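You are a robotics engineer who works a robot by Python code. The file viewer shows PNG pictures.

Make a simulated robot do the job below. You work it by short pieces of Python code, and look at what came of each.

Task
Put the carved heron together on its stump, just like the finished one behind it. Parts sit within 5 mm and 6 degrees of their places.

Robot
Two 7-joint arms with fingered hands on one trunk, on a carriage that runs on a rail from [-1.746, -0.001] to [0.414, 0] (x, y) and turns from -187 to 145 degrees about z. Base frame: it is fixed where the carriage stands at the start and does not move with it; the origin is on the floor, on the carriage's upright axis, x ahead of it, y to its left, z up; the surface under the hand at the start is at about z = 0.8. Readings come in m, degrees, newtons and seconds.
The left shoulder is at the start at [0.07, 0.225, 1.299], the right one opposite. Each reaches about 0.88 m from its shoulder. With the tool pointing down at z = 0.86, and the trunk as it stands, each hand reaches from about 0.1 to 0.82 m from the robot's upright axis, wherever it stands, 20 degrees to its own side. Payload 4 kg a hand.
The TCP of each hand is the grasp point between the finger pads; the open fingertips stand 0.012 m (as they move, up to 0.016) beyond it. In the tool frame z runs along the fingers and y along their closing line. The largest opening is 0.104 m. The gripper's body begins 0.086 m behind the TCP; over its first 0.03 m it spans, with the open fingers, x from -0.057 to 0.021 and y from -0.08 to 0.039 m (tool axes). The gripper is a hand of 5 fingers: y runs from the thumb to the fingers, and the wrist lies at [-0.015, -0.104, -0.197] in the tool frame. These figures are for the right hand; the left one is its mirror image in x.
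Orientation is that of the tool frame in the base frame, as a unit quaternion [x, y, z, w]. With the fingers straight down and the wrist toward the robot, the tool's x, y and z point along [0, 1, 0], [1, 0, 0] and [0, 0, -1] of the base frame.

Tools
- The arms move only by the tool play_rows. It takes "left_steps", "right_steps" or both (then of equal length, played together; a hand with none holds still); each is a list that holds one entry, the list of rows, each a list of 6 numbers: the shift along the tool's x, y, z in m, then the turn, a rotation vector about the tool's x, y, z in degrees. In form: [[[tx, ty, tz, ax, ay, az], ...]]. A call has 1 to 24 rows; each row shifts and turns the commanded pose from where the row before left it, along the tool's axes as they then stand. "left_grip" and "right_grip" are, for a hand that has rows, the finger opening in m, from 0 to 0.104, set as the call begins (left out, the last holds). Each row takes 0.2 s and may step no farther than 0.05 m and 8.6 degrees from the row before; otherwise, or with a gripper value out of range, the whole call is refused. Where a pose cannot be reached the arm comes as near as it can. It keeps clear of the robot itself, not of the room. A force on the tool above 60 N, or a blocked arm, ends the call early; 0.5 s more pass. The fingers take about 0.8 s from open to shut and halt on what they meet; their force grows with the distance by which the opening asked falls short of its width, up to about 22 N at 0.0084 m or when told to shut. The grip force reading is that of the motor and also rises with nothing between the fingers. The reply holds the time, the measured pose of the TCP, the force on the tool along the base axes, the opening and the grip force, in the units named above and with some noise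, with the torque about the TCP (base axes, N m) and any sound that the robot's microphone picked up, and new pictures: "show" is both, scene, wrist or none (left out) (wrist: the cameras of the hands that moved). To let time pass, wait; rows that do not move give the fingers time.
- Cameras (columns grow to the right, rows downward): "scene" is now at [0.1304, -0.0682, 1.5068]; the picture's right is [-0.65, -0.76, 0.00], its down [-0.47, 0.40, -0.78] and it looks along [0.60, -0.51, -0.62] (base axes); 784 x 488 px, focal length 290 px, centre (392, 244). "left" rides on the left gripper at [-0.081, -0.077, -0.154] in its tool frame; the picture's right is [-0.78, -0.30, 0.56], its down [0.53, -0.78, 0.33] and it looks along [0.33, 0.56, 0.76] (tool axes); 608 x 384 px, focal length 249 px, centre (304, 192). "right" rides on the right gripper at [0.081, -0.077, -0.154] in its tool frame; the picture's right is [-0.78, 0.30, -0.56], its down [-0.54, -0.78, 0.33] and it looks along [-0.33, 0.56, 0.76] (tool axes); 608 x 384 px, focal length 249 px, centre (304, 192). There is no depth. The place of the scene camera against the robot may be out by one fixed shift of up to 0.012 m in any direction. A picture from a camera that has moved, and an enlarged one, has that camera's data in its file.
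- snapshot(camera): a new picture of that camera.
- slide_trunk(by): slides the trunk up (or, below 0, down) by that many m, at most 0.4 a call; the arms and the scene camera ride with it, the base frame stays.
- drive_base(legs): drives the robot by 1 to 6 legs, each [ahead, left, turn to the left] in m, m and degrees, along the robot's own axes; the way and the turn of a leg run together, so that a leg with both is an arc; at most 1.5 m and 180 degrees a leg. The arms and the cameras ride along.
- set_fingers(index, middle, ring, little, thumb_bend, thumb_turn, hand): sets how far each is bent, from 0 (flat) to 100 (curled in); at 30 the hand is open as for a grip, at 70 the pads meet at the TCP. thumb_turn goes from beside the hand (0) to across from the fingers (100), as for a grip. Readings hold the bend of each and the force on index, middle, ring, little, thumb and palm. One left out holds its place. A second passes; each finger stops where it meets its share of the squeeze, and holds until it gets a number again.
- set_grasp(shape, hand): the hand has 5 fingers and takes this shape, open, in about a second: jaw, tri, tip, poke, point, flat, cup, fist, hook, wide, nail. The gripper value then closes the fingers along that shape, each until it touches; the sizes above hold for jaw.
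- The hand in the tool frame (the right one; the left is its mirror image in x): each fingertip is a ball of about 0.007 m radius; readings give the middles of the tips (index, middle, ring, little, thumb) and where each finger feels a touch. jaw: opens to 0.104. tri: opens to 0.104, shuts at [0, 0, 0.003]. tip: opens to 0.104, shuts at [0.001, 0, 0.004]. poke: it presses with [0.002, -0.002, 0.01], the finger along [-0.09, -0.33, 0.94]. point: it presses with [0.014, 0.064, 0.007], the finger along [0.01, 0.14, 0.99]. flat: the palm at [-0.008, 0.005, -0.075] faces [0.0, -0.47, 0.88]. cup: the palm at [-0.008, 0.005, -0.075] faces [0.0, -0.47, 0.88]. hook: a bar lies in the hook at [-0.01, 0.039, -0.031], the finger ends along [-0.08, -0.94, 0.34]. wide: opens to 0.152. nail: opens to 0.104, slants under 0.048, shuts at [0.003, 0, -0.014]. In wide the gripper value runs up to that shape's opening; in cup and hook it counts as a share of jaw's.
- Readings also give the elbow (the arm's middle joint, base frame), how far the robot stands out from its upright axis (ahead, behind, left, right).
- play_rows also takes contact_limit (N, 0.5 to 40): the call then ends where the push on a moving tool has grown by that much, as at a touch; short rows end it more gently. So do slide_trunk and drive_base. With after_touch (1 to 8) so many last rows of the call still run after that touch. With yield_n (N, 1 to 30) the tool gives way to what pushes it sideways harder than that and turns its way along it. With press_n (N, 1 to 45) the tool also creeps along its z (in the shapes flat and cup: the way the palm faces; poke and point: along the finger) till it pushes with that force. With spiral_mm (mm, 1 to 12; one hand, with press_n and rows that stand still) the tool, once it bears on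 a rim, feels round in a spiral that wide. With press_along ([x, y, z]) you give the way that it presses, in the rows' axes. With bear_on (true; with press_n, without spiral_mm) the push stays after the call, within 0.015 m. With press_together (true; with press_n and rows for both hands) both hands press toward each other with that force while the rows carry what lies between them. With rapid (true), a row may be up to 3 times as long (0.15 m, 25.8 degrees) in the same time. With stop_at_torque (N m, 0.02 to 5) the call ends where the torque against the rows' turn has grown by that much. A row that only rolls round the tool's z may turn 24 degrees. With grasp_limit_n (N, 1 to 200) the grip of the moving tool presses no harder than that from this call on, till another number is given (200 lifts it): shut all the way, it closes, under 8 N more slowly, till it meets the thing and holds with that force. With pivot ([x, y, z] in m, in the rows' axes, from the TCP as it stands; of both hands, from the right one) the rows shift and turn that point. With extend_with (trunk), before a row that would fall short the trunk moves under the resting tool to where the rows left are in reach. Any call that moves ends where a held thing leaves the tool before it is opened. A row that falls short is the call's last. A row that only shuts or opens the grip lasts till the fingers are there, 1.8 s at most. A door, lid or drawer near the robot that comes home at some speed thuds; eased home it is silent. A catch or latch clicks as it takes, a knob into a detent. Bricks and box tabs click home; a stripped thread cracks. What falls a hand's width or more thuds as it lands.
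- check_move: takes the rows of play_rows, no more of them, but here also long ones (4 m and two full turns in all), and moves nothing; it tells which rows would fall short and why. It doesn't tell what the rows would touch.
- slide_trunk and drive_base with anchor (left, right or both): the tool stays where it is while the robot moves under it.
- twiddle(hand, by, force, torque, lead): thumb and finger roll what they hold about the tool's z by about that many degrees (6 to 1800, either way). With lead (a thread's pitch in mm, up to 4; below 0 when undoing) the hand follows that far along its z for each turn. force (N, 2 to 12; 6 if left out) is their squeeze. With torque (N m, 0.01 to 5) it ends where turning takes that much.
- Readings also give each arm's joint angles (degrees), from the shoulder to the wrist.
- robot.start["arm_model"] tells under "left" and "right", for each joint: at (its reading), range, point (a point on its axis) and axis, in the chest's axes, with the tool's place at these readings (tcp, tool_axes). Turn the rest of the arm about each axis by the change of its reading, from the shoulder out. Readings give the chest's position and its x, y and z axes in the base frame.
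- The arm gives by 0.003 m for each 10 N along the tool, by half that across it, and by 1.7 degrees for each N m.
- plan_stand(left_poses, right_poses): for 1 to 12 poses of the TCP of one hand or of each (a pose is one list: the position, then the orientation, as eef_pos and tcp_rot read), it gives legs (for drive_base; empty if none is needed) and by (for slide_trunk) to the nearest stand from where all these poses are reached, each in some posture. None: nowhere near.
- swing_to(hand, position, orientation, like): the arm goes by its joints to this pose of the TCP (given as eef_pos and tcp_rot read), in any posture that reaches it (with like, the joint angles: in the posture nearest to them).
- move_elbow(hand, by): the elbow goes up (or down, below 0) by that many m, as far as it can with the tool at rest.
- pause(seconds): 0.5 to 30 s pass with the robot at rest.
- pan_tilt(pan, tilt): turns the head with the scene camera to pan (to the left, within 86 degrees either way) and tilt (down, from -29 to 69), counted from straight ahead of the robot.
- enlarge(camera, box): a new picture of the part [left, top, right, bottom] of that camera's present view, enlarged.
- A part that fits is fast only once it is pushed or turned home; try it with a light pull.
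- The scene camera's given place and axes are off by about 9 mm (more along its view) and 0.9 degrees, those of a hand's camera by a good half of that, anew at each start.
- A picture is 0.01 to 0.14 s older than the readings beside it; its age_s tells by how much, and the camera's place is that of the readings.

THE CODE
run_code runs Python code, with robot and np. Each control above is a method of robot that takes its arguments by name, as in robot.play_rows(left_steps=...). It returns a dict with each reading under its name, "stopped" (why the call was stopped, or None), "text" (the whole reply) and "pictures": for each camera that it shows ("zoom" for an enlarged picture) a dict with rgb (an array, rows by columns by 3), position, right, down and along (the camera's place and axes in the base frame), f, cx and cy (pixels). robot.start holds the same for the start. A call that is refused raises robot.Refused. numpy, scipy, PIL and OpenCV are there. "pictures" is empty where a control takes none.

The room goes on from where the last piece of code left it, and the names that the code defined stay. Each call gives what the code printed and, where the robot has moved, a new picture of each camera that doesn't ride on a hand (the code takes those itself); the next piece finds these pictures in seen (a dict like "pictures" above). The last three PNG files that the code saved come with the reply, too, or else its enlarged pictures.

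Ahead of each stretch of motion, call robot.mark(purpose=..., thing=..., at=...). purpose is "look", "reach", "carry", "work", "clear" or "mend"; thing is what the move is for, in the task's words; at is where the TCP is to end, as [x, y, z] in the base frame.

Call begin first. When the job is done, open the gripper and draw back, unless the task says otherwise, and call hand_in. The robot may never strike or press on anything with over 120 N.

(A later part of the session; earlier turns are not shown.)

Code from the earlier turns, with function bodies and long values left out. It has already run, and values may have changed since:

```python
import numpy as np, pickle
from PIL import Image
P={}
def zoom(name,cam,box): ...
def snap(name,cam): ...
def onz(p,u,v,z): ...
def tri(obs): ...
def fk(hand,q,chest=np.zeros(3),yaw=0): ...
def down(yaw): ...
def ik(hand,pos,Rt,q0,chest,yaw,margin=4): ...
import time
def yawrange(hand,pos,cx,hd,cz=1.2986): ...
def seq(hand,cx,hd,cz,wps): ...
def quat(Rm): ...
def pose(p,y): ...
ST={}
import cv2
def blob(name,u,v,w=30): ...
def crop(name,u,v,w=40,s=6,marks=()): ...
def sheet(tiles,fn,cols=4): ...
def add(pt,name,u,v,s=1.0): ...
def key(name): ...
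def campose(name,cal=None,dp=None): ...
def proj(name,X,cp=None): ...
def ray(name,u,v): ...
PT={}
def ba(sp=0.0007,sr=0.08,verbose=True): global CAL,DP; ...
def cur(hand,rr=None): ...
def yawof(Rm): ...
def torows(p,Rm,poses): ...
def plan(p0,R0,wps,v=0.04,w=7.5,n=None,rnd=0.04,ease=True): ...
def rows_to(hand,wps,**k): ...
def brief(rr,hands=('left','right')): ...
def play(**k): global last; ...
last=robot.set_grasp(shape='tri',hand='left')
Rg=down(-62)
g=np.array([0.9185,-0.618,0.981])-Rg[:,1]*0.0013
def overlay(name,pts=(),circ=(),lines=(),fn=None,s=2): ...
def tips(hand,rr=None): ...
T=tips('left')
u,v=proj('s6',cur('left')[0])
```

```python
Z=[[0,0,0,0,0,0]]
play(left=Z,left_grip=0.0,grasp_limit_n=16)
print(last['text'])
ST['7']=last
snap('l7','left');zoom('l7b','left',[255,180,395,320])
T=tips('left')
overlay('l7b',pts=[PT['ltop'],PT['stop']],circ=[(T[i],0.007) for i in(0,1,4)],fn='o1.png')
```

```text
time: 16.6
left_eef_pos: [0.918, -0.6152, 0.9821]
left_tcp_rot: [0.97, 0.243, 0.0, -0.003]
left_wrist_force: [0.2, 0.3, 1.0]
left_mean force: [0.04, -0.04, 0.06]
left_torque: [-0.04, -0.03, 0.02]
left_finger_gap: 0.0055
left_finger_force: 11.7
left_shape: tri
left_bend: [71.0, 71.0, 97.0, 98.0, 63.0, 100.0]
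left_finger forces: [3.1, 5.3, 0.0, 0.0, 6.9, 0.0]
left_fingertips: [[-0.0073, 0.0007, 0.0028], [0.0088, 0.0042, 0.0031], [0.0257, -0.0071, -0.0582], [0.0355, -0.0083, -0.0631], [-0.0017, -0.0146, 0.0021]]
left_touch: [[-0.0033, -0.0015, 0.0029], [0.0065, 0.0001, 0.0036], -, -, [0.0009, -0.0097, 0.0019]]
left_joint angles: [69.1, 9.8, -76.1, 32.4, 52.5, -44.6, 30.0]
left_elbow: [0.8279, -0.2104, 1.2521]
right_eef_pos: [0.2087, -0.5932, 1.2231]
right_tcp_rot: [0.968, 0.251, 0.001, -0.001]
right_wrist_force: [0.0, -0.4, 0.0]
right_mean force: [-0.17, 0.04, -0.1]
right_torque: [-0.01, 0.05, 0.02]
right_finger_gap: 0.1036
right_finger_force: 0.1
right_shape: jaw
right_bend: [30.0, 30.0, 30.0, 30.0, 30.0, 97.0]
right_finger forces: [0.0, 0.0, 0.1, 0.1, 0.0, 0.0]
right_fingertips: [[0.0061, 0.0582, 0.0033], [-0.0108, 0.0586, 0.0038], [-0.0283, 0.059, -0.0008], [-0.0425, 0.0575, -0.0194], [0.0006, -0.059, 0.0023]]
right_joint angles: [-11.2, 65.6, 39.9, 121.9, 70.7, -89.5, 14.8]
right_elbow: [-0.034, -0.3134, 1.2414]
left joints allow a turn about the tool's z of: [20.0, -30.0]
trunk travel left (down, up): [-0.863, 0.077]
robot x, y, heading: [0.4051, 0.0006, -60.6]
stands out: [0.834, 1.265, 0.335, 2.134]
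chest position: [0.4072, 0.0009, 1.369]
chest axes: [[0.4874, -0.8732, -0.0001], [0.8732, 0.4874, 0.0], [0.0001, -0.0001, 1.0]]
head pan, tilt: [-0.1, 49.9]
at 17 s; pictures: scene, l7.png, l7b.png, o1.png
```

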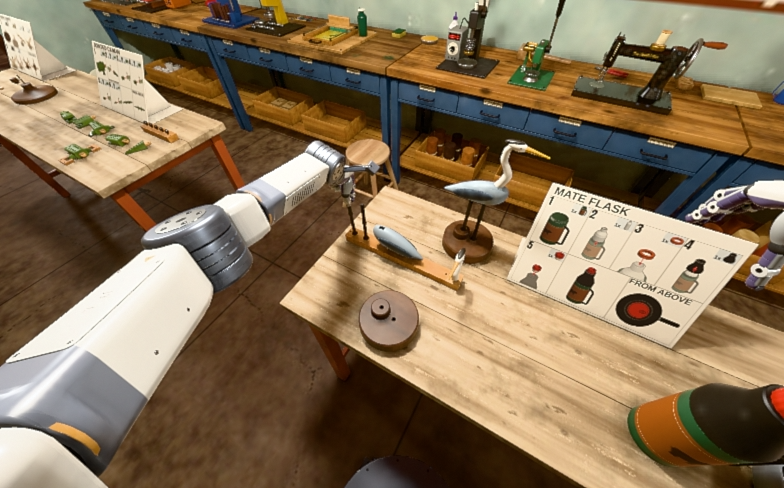

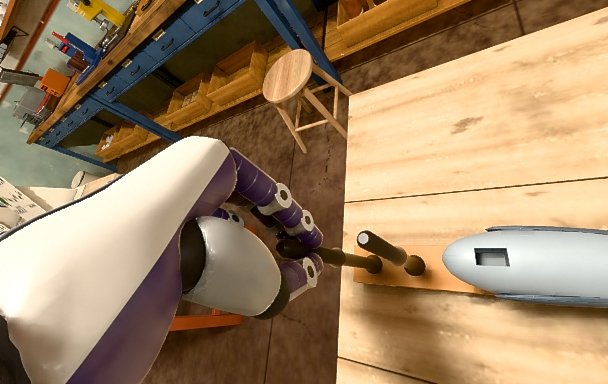

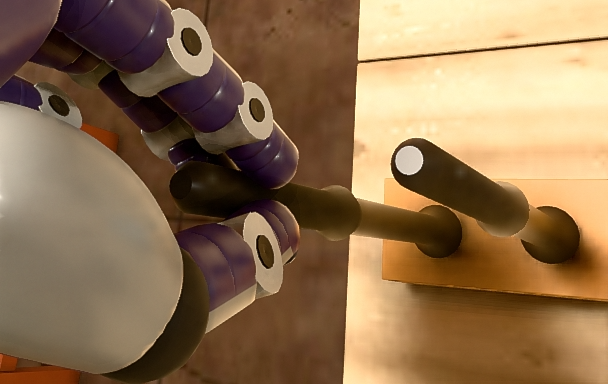

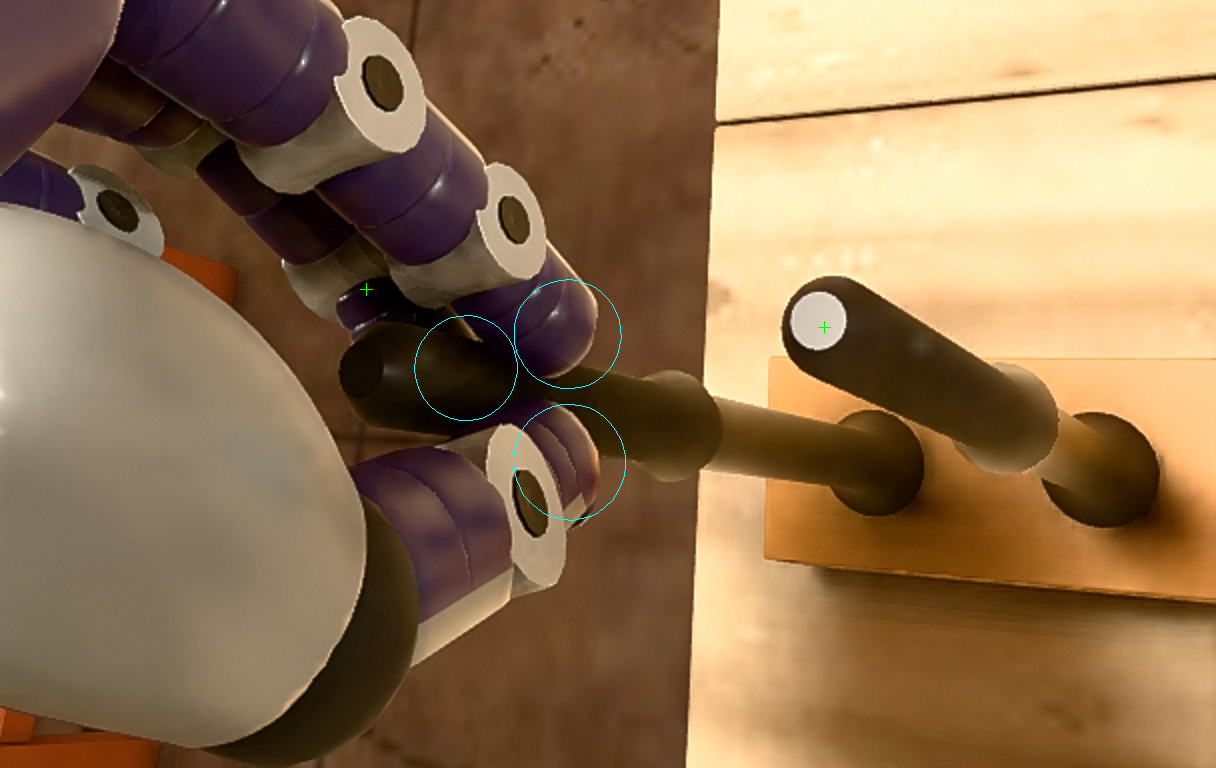

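```python
robot.mark(purpose='carry',thing='long leg of the heron',at=[0.654,-0.413,0.992])
p,Rm=cur('left');Rg=down(-62)
ax=np.array([0.003,-0.0062,-0.145]);ax=Rm@ax/np.linalg.norm(ax)
a=p+ax*0.04
poses=[(p+ax*d,Rm) for d in(0.004,0.012,0.024,0.04)]
poses+=plan(a,Rm,[((0.915,-0.595,1.07),Rg),((0.72,-0.45,1.075),Rg),((0.654,-0.413,1.05),Rg)],v=0.035)
rows=torows(p,Rm,poses);print(len(rows))
play(left=rows);brief(last,['left']);print(last['left_fingertips'],last.get('left_touch'))
ST['8']=last
snap('l8','left');snap('s8','scene')
u,v=proj('l8',[0.654,-0.413,0.93]);zoom('l8a','left',[u-95,v-60,u+75,v+50])
u,v=proj('s8',[0.654,-0.413,0.94]);zoom('s8a','scene',[u-60,v-45,u+60,v+45])
```

```text
17
t 19.5 stopped stopped in row 13 (left hand): the held thing left the tool; the commanded pose is now the measured one
left [ 0.7992 -0.5104  1.0721] yaw -61.9 z-axis [-0.001  -0.0126 -0.9999] F [-1.0, -0.3, -0.2] T [0.03, 0.02, -0.04] gap 0.0 16.1 
   ff [0.0, 0.0, 0.0, 0.0, 0.0, 0.0] q [68.9, 30.7, -77.8, 93.2, 39.1, -73.2, 63.8] elbow [0.9141, -0.122, 1.2623]
[[-0.0075, -0.0015, 0.0025], [0.0083, -0.0013, 0.0025], [0.0259, -0.0053, -0.0666], [0.0373, -0.0058, -0.0697], [-0.0008, -0.0064, -0.0004]] None
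Traceback (most recent call last):
  File "code22", line 12, in <module>
    u,v=proj('l8',[0.654,-0.413,0.93]);zoom('l8a','left',[u-95,v-60,u+75,v+50])
                                       ~~~~^^^^^^^^^^^^^^^^^^^^^^^^^^^^^^^^^^^^
  File "code2", line 7, in zoom
    z=robot.enlarge(camera=cam,box=box)['pictures']['zoom']
      ~~~~~~~~~~~~~^^^^^^^^^^^^^^^^^^^^
Refused: 653.7897172617195 is not a number from 0 to 608
at 20 s; pictures: scene, l8.png, s8.png
```

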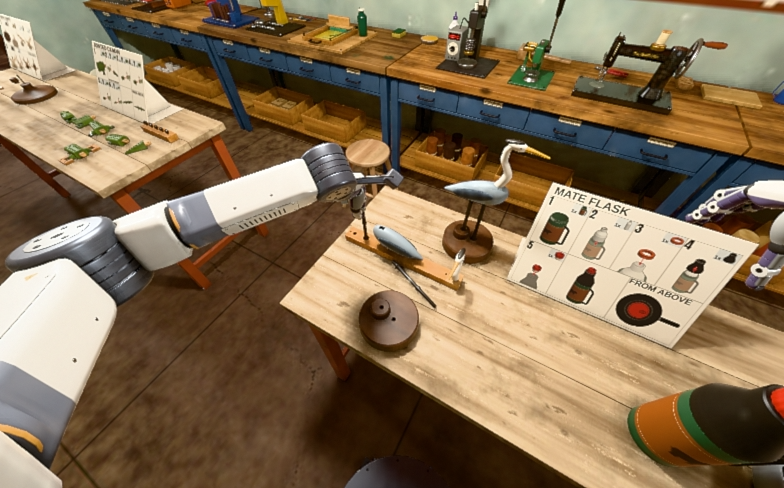

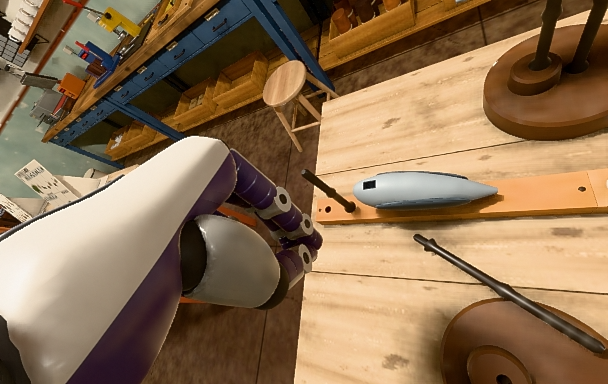

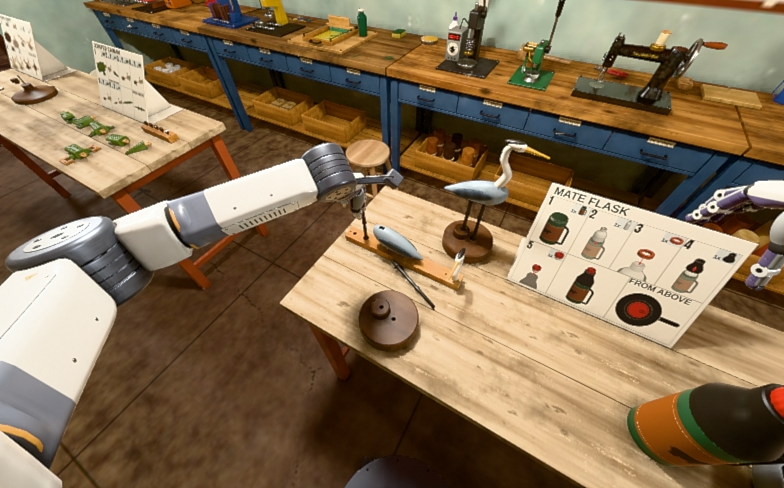

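```python
print(last['text'])
def zoom(name,cam,box):
    W,H=(784,488) if cam=='scene' else (608,384)
    b=[float(x) for x in box];w,h=b[2]-b[0],b[3]-b[1]
    b[0]=min(max(b[0],0),W-w);b[1]=min(max(b[1],0),H-h);b[2]=b[0]+w;b[3]=b[1]+h
    z=robot.enlarge(camera=cam,box=[round(x,1) for x in b])['pictures']['zoom']
    P[name]=z;Image.fromarray(z['rgb']).save(name+'.png');return z
time.sleep(1.0)
snap('l9','left');snap('s9','scene')
zoom('s9a','scene',[340,225,490,355])
```

```text
time: 19.5
left_eef_pos: [0.7992, -0.5104, 1.0721]
left_tcp_rot: [0.97, 0.243, -0.002, 0.006]
left_wrist_force: [-1.0, -0.3, -0.2]
left_torque: [0.03, 0.02, -0.04]
left_finger_gap: 0.0
left_finger_force: 16.1
left_shape: tri
left_bend: [72.0, 72.0, 100.0, 100.0, 67.0, 100.0]
left_finger forces: [0.0, 0.0, 0.0, 0.0, 0.0, 0.0]
left_fingertips: [[-0.0075, -0.0015, 0.0025], [0.0083, -0.0013, 0.0025], [0.0259, -0.0053, -0.0666], [0.0373, -0.0058, -0.0697], [-0.0008, -0.0064, -0.0004]]
left_joint angles: [68.9, 30.7, -77.8, 93.2, 39.1, -73.2, 63.8]
left_elbow: [0.9141, -0.122, 1.2623]
right_eef_pos: [0.2091, -0.5935, 1.2237]
right_tcp_rot: [0.968, 0.251, 0.001, -0.001]
right_wrist_force: [-0.7, -0.3, -0.4]
right_torque: [-0.01, -0.02, -0.02]
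right_finger_gap: 0.1036
right_finger_force: 0.0
right_shape: jaw
right_bend: [30.0, 30.0, 30.0, 30.0, 30.0, 97.0]
right_finger forces: [0.0, 0.0, 0.0, 0.1, 0.1, 0.0]
right_fingertips: [[0.0061, 0.0582, 0.0033], [-0.0108, 0.0586, 0.0038], [-0.0283, 0.059, -0.0008], [-0.0425, 0.0575, -0.0194], [0.0006, -0.059, 0.0023]]
right_joint angles: [-11.2, 65.6, 39.9, 121.9, 70.7, -89.5, 14.8]
right_elbow: [-0.034, -0.3134, 1.2414]
left joints allow a turn about the tool's z of: [130.0, -130.0]
trunk travel left (down, up): [-0.864, 0.076]
robot x, y, heading: [0.4051, 0.0006, -60.6]
stands out: [0.679, 1.265, 0.454, 2.134]
chest position: [0.4078, -0.0008, 1.3687]
chest axes: [[0.4875, -0.8731, -0.001], [0.8731, 0.4875, -0.0004], [0.0009, -0.0007, 1.0]]
head pan, tilt: [-0.1, 49.9]
heard: thud
stopped in row 13 (left hand): the held thing left the tool; the commanded pose is now the measured one
at 20 s; pictures: l9.png, s9.png, s9a.png
```

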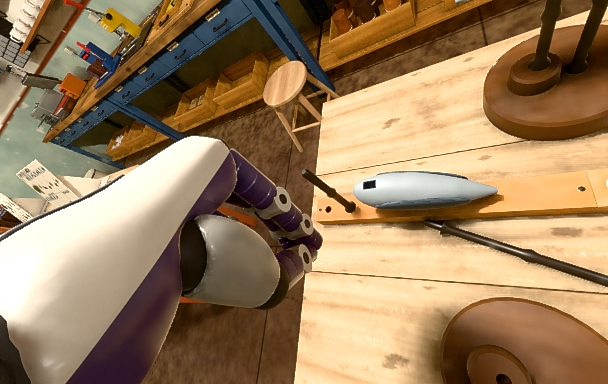

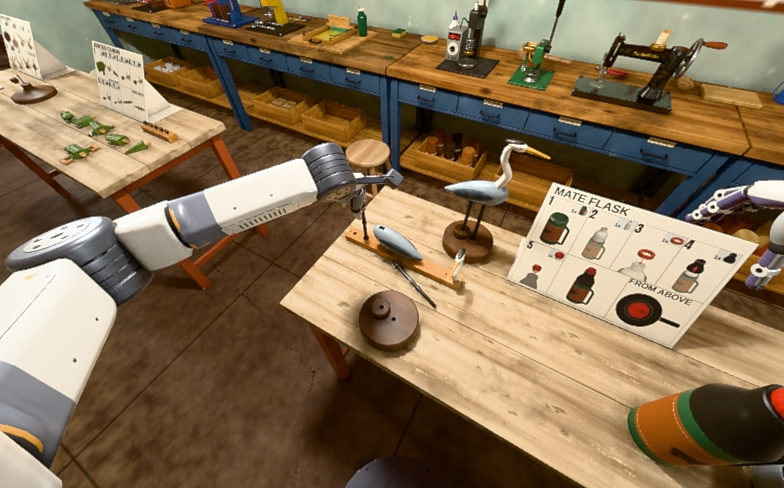

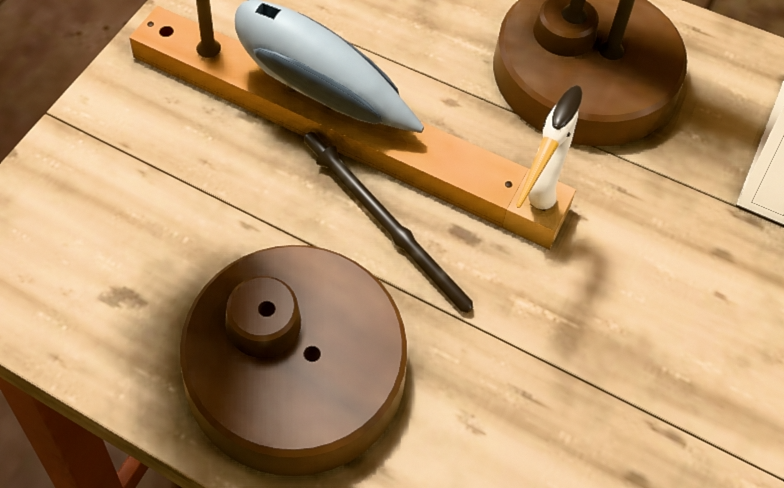

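```python
ST['9']=last
zoom('l9b','left',[305,160,405,230])
zoom('l9a','left',[410,195,510,260])
zoom('l9c','left',[420,190,608,310])
zoom('s9b','scene',[380,250,450,315])
```

```text
at 20 s; pictures: l9a.png, l9c.png, s9b.png
```

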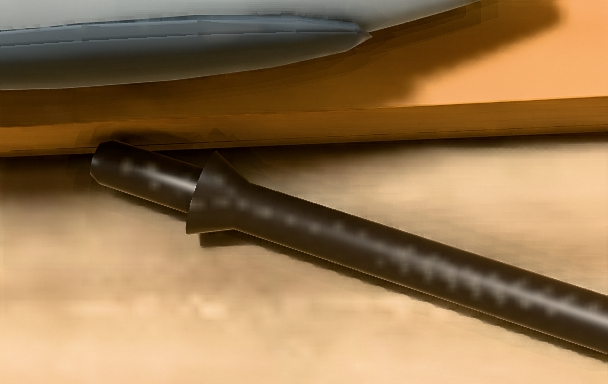

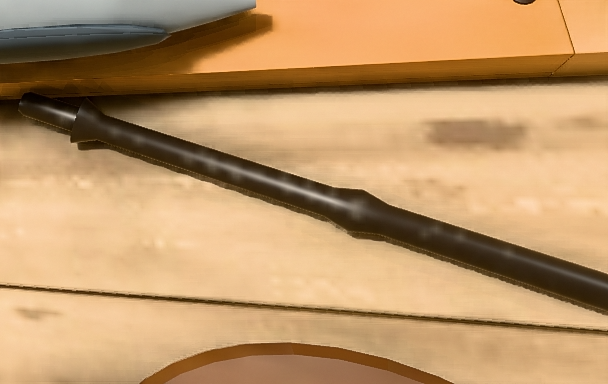

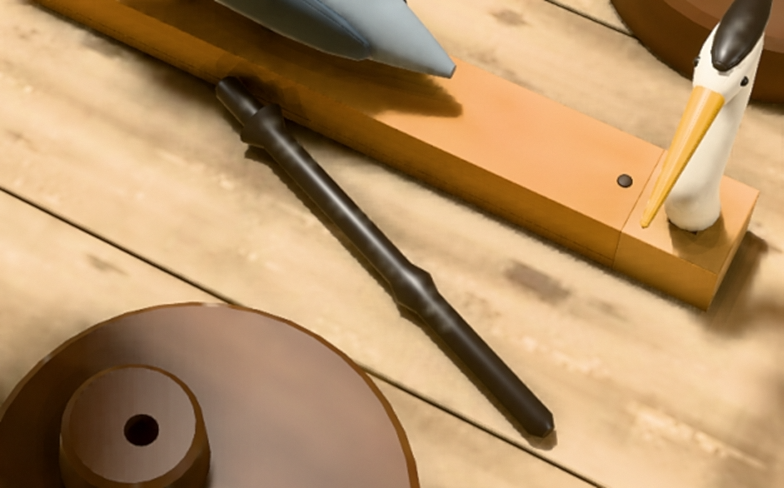

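View /workdir/runs/start0/l9b.png

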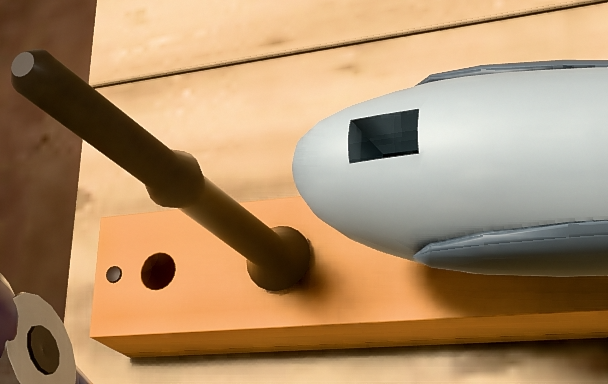

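```python
add('stop','l9b',22.5,64,1.2);add('dotl','l9b',113.5,274.5,1);add('rackA','l9b',90,337,1.5);add('rackD','l9b',101,216,2)
for k,c in zip(['hFF','hRF','hRN','hFN'],[(350,120),(418.5,109),(418,153),(349,163)]): add(k,'l9b',*c,1.5)
add('knob','s9a',*blob('s9a',266,309,20)[:2],0.5);add('low','s9a',*blob('s9a',312,353,20)[:2],0.5);add('knob','s9b',*blob('s9b',141,429,40)[:2],0.7)
add('dotl','s9a',150.5,24,1);add('dotn','s9a',508.5,184.5,1);add('dotn','s9b',624.5,181,1.5);add('beak','s9b',645,225,2);add('tail','s9b',454,71,2.5);add('tabfar','l9',324,99.5,1)
add('rhole','s9a',166.5,31.5,1);add('rhole','l9b',158,271,1)
add('stop','s6h',518.5,273.5,2);add('stop','l6b',409.5,162.5,1);add('ltop','l6b',181,146,1.5);add('rackA','l6b',383,282.5,1.5);add('rackD','l6b',386.5,182,1.5)
ba(verbose=True)
print('peg end',tri([('l9a',97,162),('s9b',224,85)]))
print('flare',tri([('l9a',201,193),('s9b',256,126)]))
kn,_=tri([('l9c',358,209),('s9b',415,286)]);print('knee',kn,_)
for z in(kn[2],kn[2]-0.002):print('top',onz('s9b',547,427,z))
```

```text
cost 50.92039979726424 265
s [-7.3318 -6.8294  5.8669] [-0.6677 -0.8728 -0.2722] sd [2.7 3.8 3.4]
l [-3.4181 -2.3417  9.6271] [ 0.6427  0.5081 -0.0857] sd [1.9 1.7 2.4]
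r [ 0.7422 -1.1009 -0.3049] [ 0.0742  0.1869 -0.6833] sd [2.1 1.8 2.3]
sh [0.2042 0.863  1.3552]
l0 [ 0.2  0.3 -0.1] [ 0.04 -0.01  0.03] | l1 [-0.3 -0.1 -0.1] [-0.01  0.04 -0.03] | l2 [ 0.  -0.2  0.1] [-0.03 -0.01 -0.01] | l4 [ 0.1 -0.4  0.1] [-0.06 -0.02 -0.01] | l5 [ 0.3  0.2 -0.1] [-0.01  0.01 -0.03] | l6 [-0.   0.5 -0.1] [0.04 0.01 0.  ] | l9 [-0.2 -0.7  0.1] [-0.01  0.01  0.02] | r0 [0.5 0.1 0.2] [-0.   -0.05  0.06] | r1 [-0.1  0.4 -0.1] [0.05 0.01 0.02] | r2 [-0.3 -0.1  0.2] [-0.03  0.03 -0.02] | r4 [-0.4 -0.2 -0.3] [-0.    0.04 -0.04] | s0 [ 0.1 -0.2 -0.1] [0.   0.02 0.01] | s1 [-0.1  0.1  0. ] [0.01 0.02 0.  ] | s2 [ 0.  -0.1  0.2] [-0.02  0.02 -0.02] | s4 [ 0.1  0.  -0.1] [ 0.01 -0.05 -0.02] | s5 [0.  0.1 0. ] [-0.01 -0.01  0.02] | s6 [-0.  0. -0.] [ 0.    0.01 -0.  ] | s9 [0. 0. 0.] [ 0.   -0.02  0.01] | 
knob [ 0.6915 -0.4169  0.8732] [1.2 1.  3. ] {}
low [ 0.6537 -0.4136  0.8481] [1.1 1.  3. ] {}
ltop [ 0.9184 -0.6181  1.0133] [1.6 1.5 3.2] {}
stop [ 0.8736 -0.6184  0.9882] [1.5 1.4 3.1] {}
tail [ 0.6695 -0.6193  0.8568] [1.3 1.3 3.2] {}
beak [ 0.5639 -0.5318  0.946 ] [1.1 1.  3. ] {}
dotn [ 0.5924 -0.6184  0.8369] [1.2 1.1 3.1] {}
dotl [ 0.9359 -0.6185  0.8375] [1.8 1.6 3.5] {}
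rackA [ 0.9432 -0.5968  0.837 ] [1.6 1.4 3.4] {}
rackB [ 0.5458 -0.598   0.8337] [1.3 1.3 3.3] {'s2n': 4.4, 'l4n': 8.3}
rackC [ 0.5448 -0.6414  0.8345] [1.2 1.4 3.3] {}
tabfar [ 0.9712 -0.9039  0.8123] [3.1 3.9 4.9] {'l9': 3.5}
tabnear [ 0.9726 -0.311   0.8074] [2.3 1.7 4.2] {}
postbl [ 0.4291 -0.7061  0.8154] [1.3 2.2 3.9] {}
posttl [ 0.4291 -0.8546  1.075 ] [1.6 3.1 3.6] {}
ftail [ 0.6887 -0.7782  1.0079] [2.2 4.4 4.7] {}
fbeak [ 0.4648 -0.7745  1.1841] [1.4 2.5 3.2] {}
rackD [ 0.9423 -0.6397  0.8394] [2.  1.6 4.3] {}
hFF [ 0.8188 -0.6241  0.9222] [1.3 1.3 3.2] {}
hRF [ 0.8011 -0.6239  0.9234] [1.3 1.3 3.1] {}
hRN [ 0.8011 -0.6123  0.9232] [1.3 1.3 3.1] {}
hFN [ 0.8188 -0.6124  0.9222] [1.3 1.3 3.1] {}
ffootS [ 0.6069 -0.779   0.8759] [2.1 3.4 4.9] {}
ffootL [ 0.568  -0.7783  0.8521] [1.9 3.6 5.2] {}
rhole [ 0.919  -0.6188  0.8367] [2.7 2.1 5. ] {}
peg end (array([ 0.7598, -0.5919,  0.8193]), array([0.0005, 0.0005]))
flare (array([ 0.7383, -0.5834,  0.8155]), array([0.0007, 0.0007]))
knee [ 0.6473 -0.5465  0.8166] [0.0001 0.0001]
top [ 0.5772 -0.5167  0.8166]
top [ 0.5775 -0.5177  0.8146]
at 20 s; pictures: none, as the robot has not moved
```

```python
fl=np.array([0.7383,-0.5834,0.8175]);tp=np.array([0.5772,-0.5167,0.816]);dr=(fl-tp)/np.linalg.norm(fl-tp)
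G=fl-dr*0.130;Rg=down(-112.5);print(G)
rows=rows_to('left',[((0.64,-0.535,0.99),down(-108)),((G[0],G[1],0.90),Rg),((G[0],G[1],0.852),Rg)],v=0.035)
c=robot.check_move(left_steps=[rows+[[0,0,0.04,0,0,0]]])['text'];print(len(rows),c)
if c.startswith('every'):
    robot.mark(purpose='mend',thing='long leg of the heron (dropped on the table)',at=[G[0],G[1],0.818])
    play(left=rows,left_grip=0.032);brief(last,['left']);print(last['left_fingertips'])
    ST['10']=last;snap('l10','left');snap('s10','scene')
    u,v=proj('l10',G);zoom('l10a','left',[u-110,v-75,u+90,v+65])
    T=tips('left')
    overlay('l10a',pts=[G],circ=[(T[i],0.007) for i in(0,1,4)],lines=[[fl,tp]],fn='o1.png')
```

```text
[ 0.6182 -0.5337  0.8164]
13 every row is in reach
left fingertips at the last pose, as now bent (base frame): [[0.613, -0.527, 0.81], [0.627, -0.533, 0.811], [0.645, -0.536, 0.879], [0.656, -0.54, 0.883], [0.621, -0.525, 0.813]]
t 23.2 stopped None
left [ 0.6195 -0.5321  0.8543] yaw -112.4 z-axis [ 0.0004  0.002  -1.    ] F [0.1, -1.1, 0.0] T [-0.02, -0.03, -0.03] gap 0.0312 0.0 
   ff [0.0, 0.1, 0.1, 0.0, 0.0, 0.1] q [55.8, 9.4, -92.5, 62.3, 53.8, -32.0, 13.2] elbow [0.8039, -0.1779, 1.1765]
[[-0.0089, 0.0228, 0.0039], [0.0085, 0.0229, 0.0046], [0.025, -0.0069, -0.0544], [0.0356, -0.0081, -0.0618], [-0.0001, -0.0243, 0.0028]]
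at 23 s; pictures: scene, s10.png, l10a.png, o1.png
```

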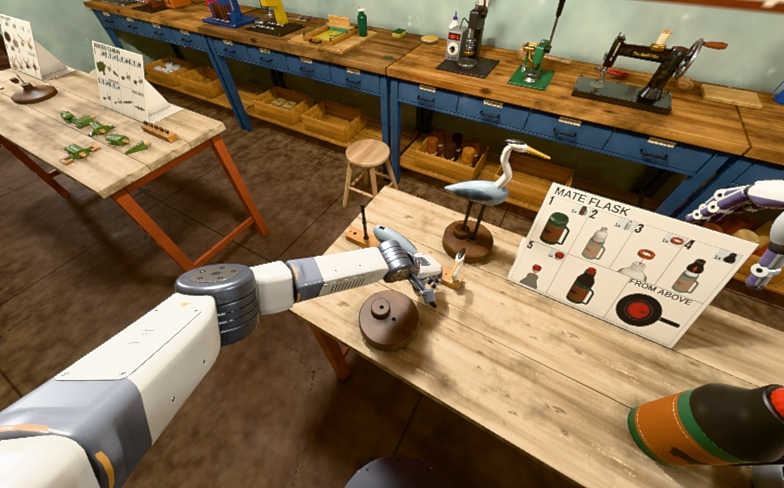

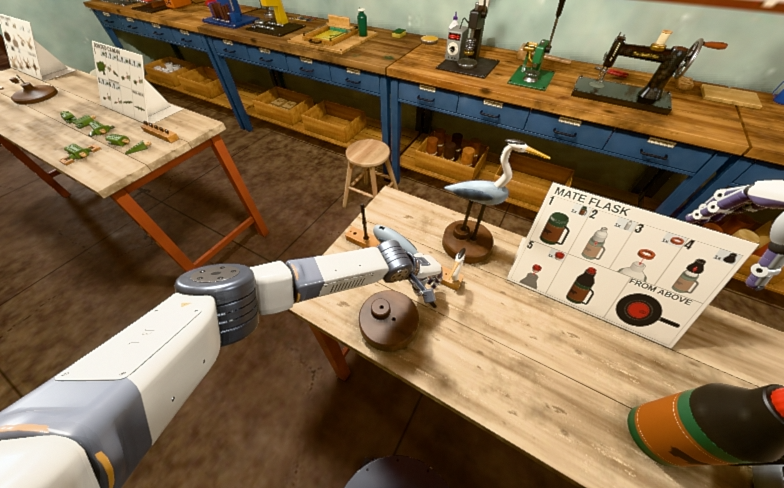

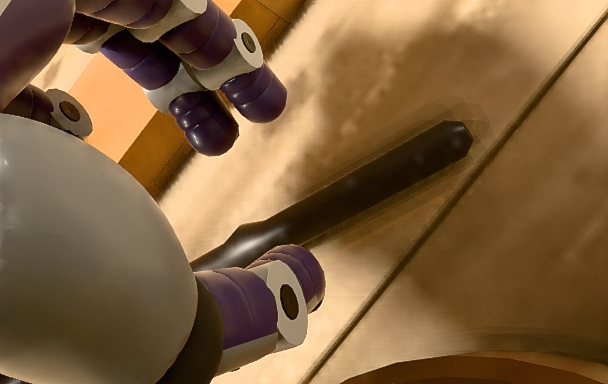

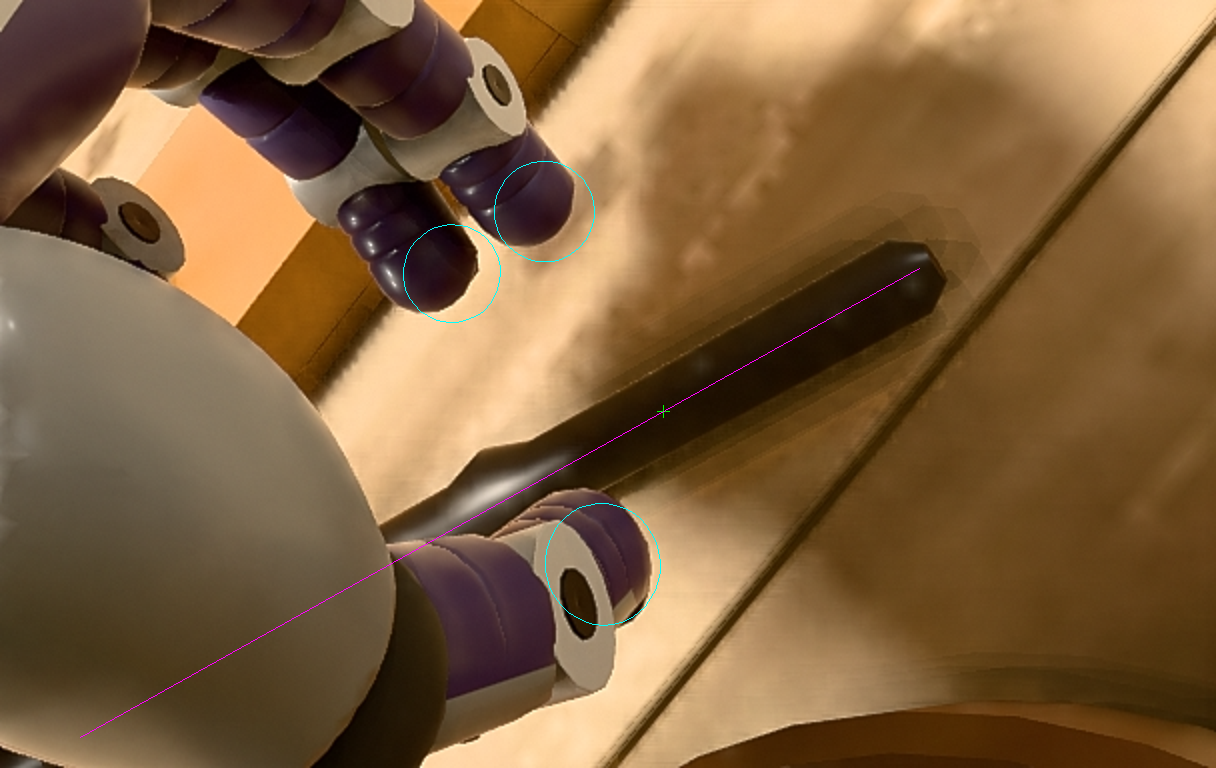

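```python
p,Rm=cur('left')
t=np.array([G[0],G[1],0.826])-Rg[:,1]*(-0.001)
poses=[(p+(t-p)*k,Rg) for k in(0.25,0.5,0.75,1)]+[(t-[0,0,0.002*i],Rg) for i in range(1,10)]
play(left=torows(p,Rm,poses),contact_limit=2.0);brief(last,['left']);print(last['left_fingertips'],last.get('left_touch'))
ST['11']=last;snap('l11','left')
u,v=proj('l11',G);zoom('l11a','left',[u-90,v-65,u+90,v+55])
T=tips('left');print(T)
overlay('l11a',pts=[G],circ=[(T[i],0.007) for i in(0,1,4)],lines=[[fl,tp]],fn='o1.png')
```

```text
t 26.6 stopped stopped in row 13 (left hand): the force on the tool changed by as much as was asked; the commanded pose now lies on the row's line, as far along as the tool got
left [ 0.618  -0.5356  0.8129] yaw -112.4 z-axis [ 0.0004  0.002  -1.    ] F [-0.1, 0.4, 0.7] T [0.02, 0.04, -0.01] gap 0.031 0.0 
   ff [0.4, 0.1, 0.1, 0.0, 0.0, 0.1] q [52.6, 5.1, -92.9, 52.1, 57.8, -26.8, 6.3] elbow [0.7785, -0.1832, 1.1626]
[[-0.0089, 0.0228, 0.0039], [0.0085, 0.0229, 0.0046], [0.025, -0.0069, -0.0544], [0.037, -0.0076, -0.0622], [-0.0001, -0.0243, 0.0028]] [[-0.0134, 0.0236, 0.0126], None, None, None, None]
[[ 0.6011 -0.5533  0.809 ]
 [ 0.6171 -0.56    0.8083]
 [ 0.6437 -0.5388  0.8673]
 [ 0.6551 -0.5428  0.8751]
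 [ 0.6272 -0.5131  0.8101]]
at 27 s; pictures: scene, l11.png, l11a.png, o1.png
```

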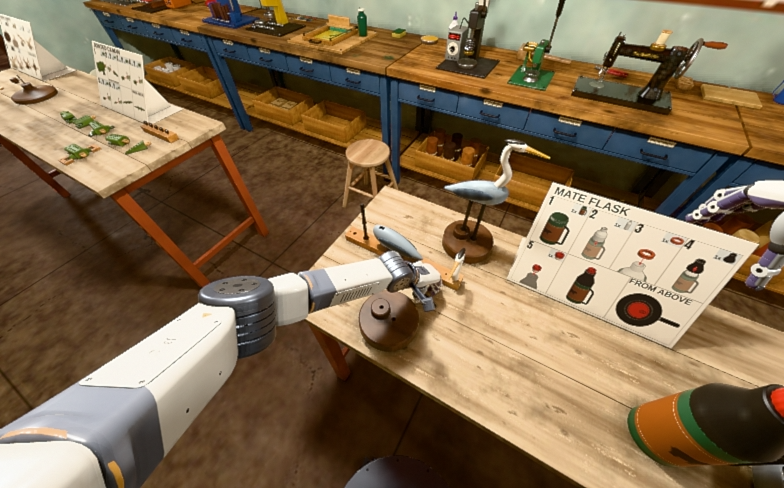

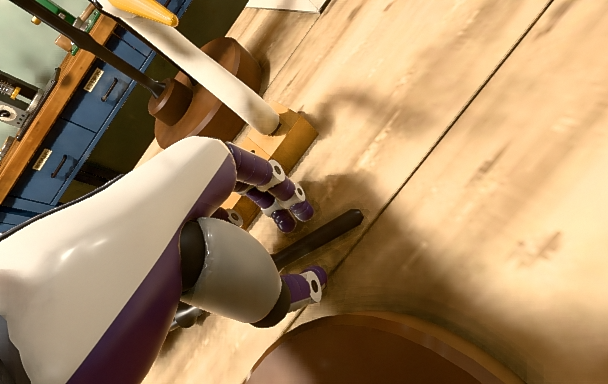

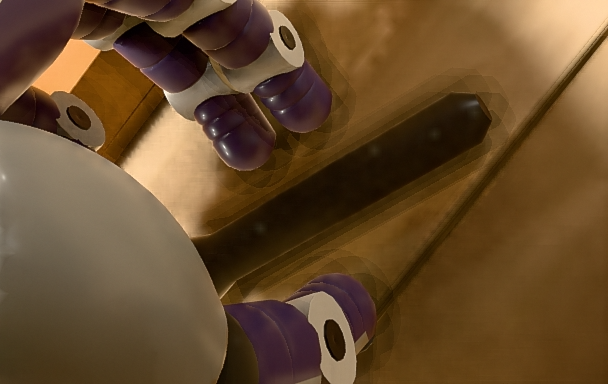

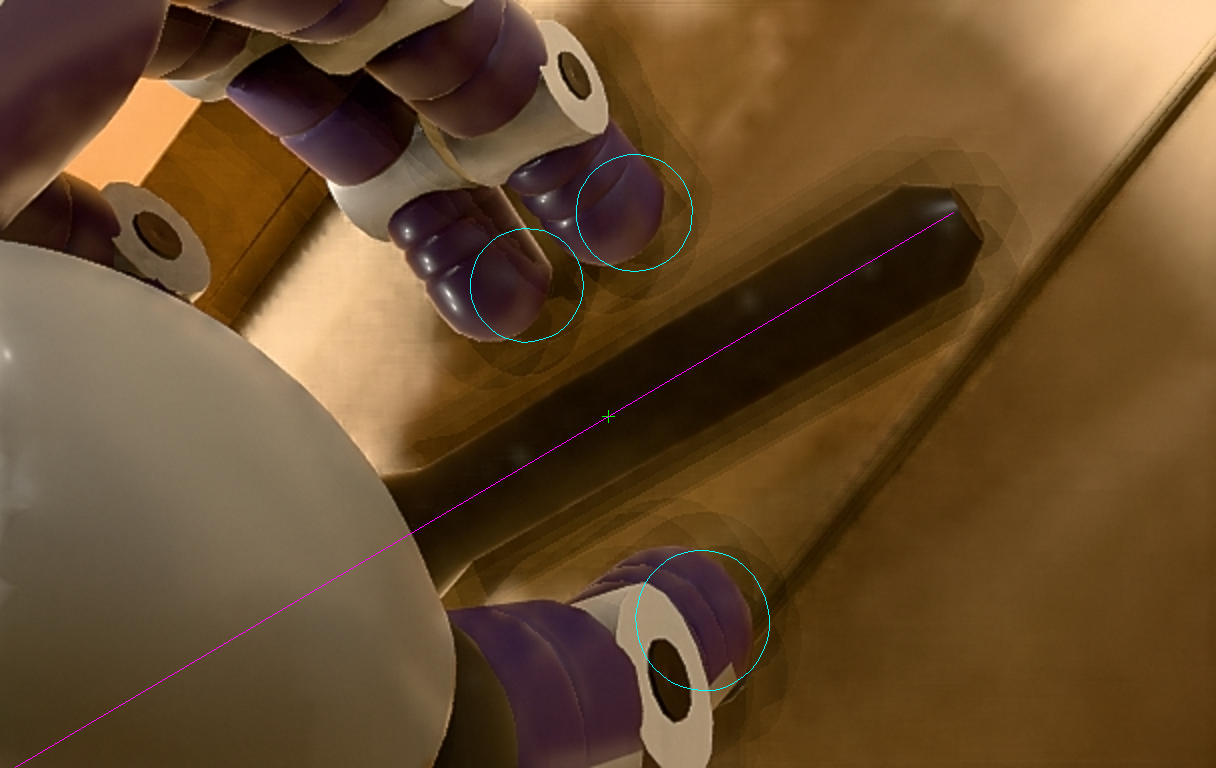

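```python
def grip(hand):
    print(' tips',last[hand+'_fingertips'],'\n touch',last.get(hand+'_touch'),'\n bend',last[hand+'_bend'])
play(left=Z*4,left_grip=0.02,press_n=3);brief(last,['left']);grip('left')
print(tips('left')[[0,1,4]])
```

```text
t 28.3 stopped None
left [ 0.6182 -0.5352  0.8129] yaw -112.4 z-axis [ 0. -0. -1.] F [-0.4, -1.6, 5.1] T [0.04, -0.04, 0.01] gap 0.0202 0.1 
   ff [0.0, 0.9, 0.0, 0.1, 3.6, 0.0] q [52.5, 4.8, -92.8, 51.6, 58.2, -26.6, 5.8] elbow [0.7767, -0.1801, 1.1612]
 tips [[-0.0088, 0.0166, 0.0039], [0.0097, 0.0177, 0.0046], [0.0246, -0.0064, -0.0563], [0.0362, -0.0099, -0.0626], [-0.0005, -0.0204, 0.0028]] 
 touch [None, [0.0131, 0.0146, 0.0113], None, None, [-0.0029, -0.023, 0.0125]] 
 bend [62.0, 62.0, 95.0, 96.0, 62.0, 100.0]
[[ 0.6037 -0.5472  0.809 ]
 [ 0.6204 -0.5553  0.8083]
 [ 0.6255 -0.5161  0.8101]]
at 28 s; pictures: scene
```

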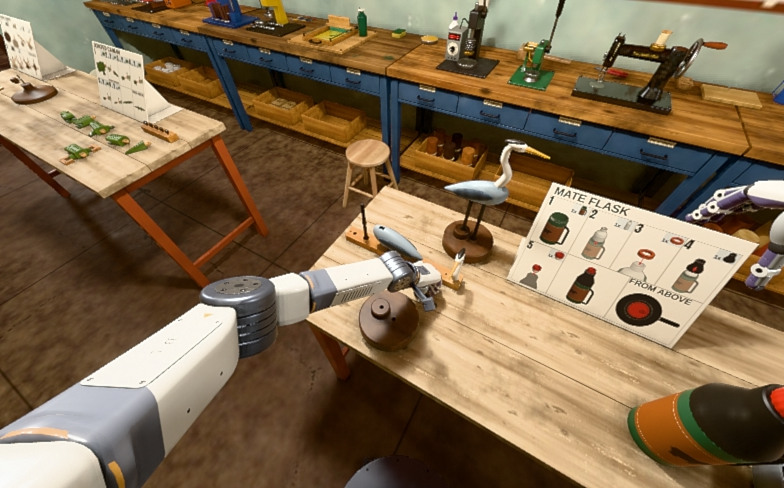

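```python
play(left=Z*5,left_grip=0.0,grasp_limit_n=12,press_n=2);brief(last,['left']);grip('left')
ST['12']=last;snap('l12','left')
zoom('l12a','left',[250,180,390,290])
```

```text
t 29.9 stopped None
left [ 0.6181 -0.534   0.8127] yaw -112.4 z-axis [ 0.0027  0.0035 -1.    ] F [-0.5, -0.1, 1.8] T [0.02, -0.01, 0.0] gap 0.0053 12.2 
   ff [6.5, 5.9, 0.1, 0.1, 13.1, 0.2] q [52.5, 5.2, -92.8, 52.3, 57.6, -26.9, 6.4] elbow [0.7774, -0.1836, 1.1611]
 tips [[-0.0082, 0.0098, 0.0043], [0.0092, 0.0097, 0.0036], [0.0239, -0.0068, -0.0603], [0.0358, -0.0076, -0.0665], [-0.0003, -0.0116, 0.0042]] 
 touch [[-0.0076, 0.0052, 0.0054], [0.0078, 0.0041, 0.0043], None, None, [-0.0004, -0.0067, 0.0044]] 
 bend [67.0, 68.0, 99.0, 100.0, 67.0, 100.0]
at 30 s; pictures: scene, l12.png, l12a.png
```

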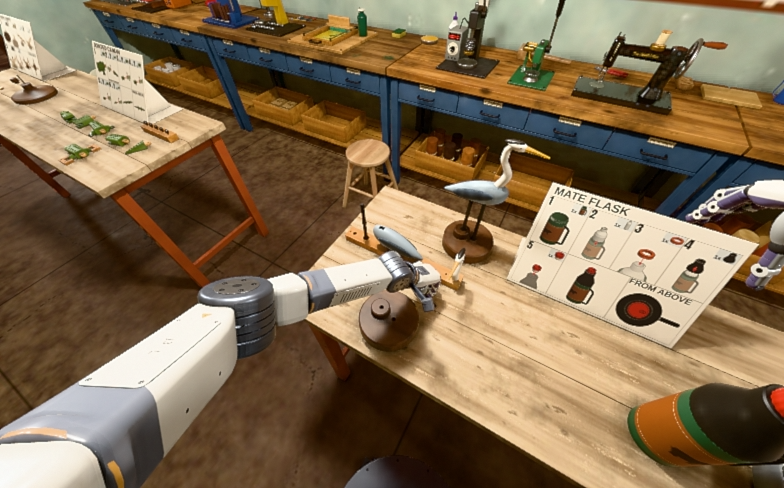

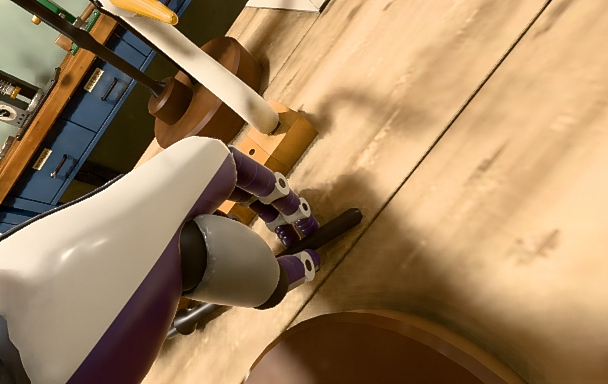

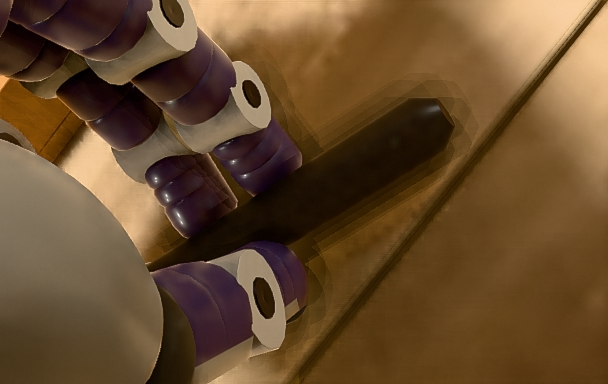

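```python
robot.mark(purpose='carry',thing='long leg of the heron',at=[0.654,-0.413,0.972])
p,Rm=cur('left')
poses=[(p+np.array(d),Rm) for d in[(0,0.001,0.003),(0.001,0.005,0.008),(0.003,0.012,0.014),(0.005,0.018,0.019),(0.006,0.02,0.021)]]
play(left=torows(p,Rm,poses));brief(last,['left']);grip('left')
ST['13']=last;snap('l13','left')
zoom('l13a','left',[250,180,390,290])
snap('s13','scene');zoom('s13a','scene',[370,240,470,320])
```

```text
t 31.4 stopped None
left [ 0.6254 -0.514   0.8333] yaw -112.3 z-axis [ 0.0008  0.0039 -1.    ] F [1.4, 0.2, -0.4] T [0.02, 0.03, 0.01] gap 0.0043 11.8 
   ff [5.8, 6.1, 0.0, 0.0, 11.6, 0.0] q [52.9, 11.2, -91.6, 63.4, 50.7, -30.8, 13.7] elbow [0.8115, -0.161, 1.1643]
 tips [[-0.0082, 0.0098, 0.0043], [0.0092, 0.0097, 0.0036], [0.0249, -0.0045, -0.0662], [0.0376, -0.0047, -0.0718], [0.0009, -0.0127, 0.0032]] 
 touch [[-0.0091, 0.0048, 0.004], [0.0095, 0.0047, 0.0042], None, None, [0.0012, -0.0068, 0.0037]] 
 bend [67.0, 68.0, 100.0, 100.0, 68.0, 100.0]
at 31 s; pictures: scene, l13a.png, s13.png, s13a.png
```

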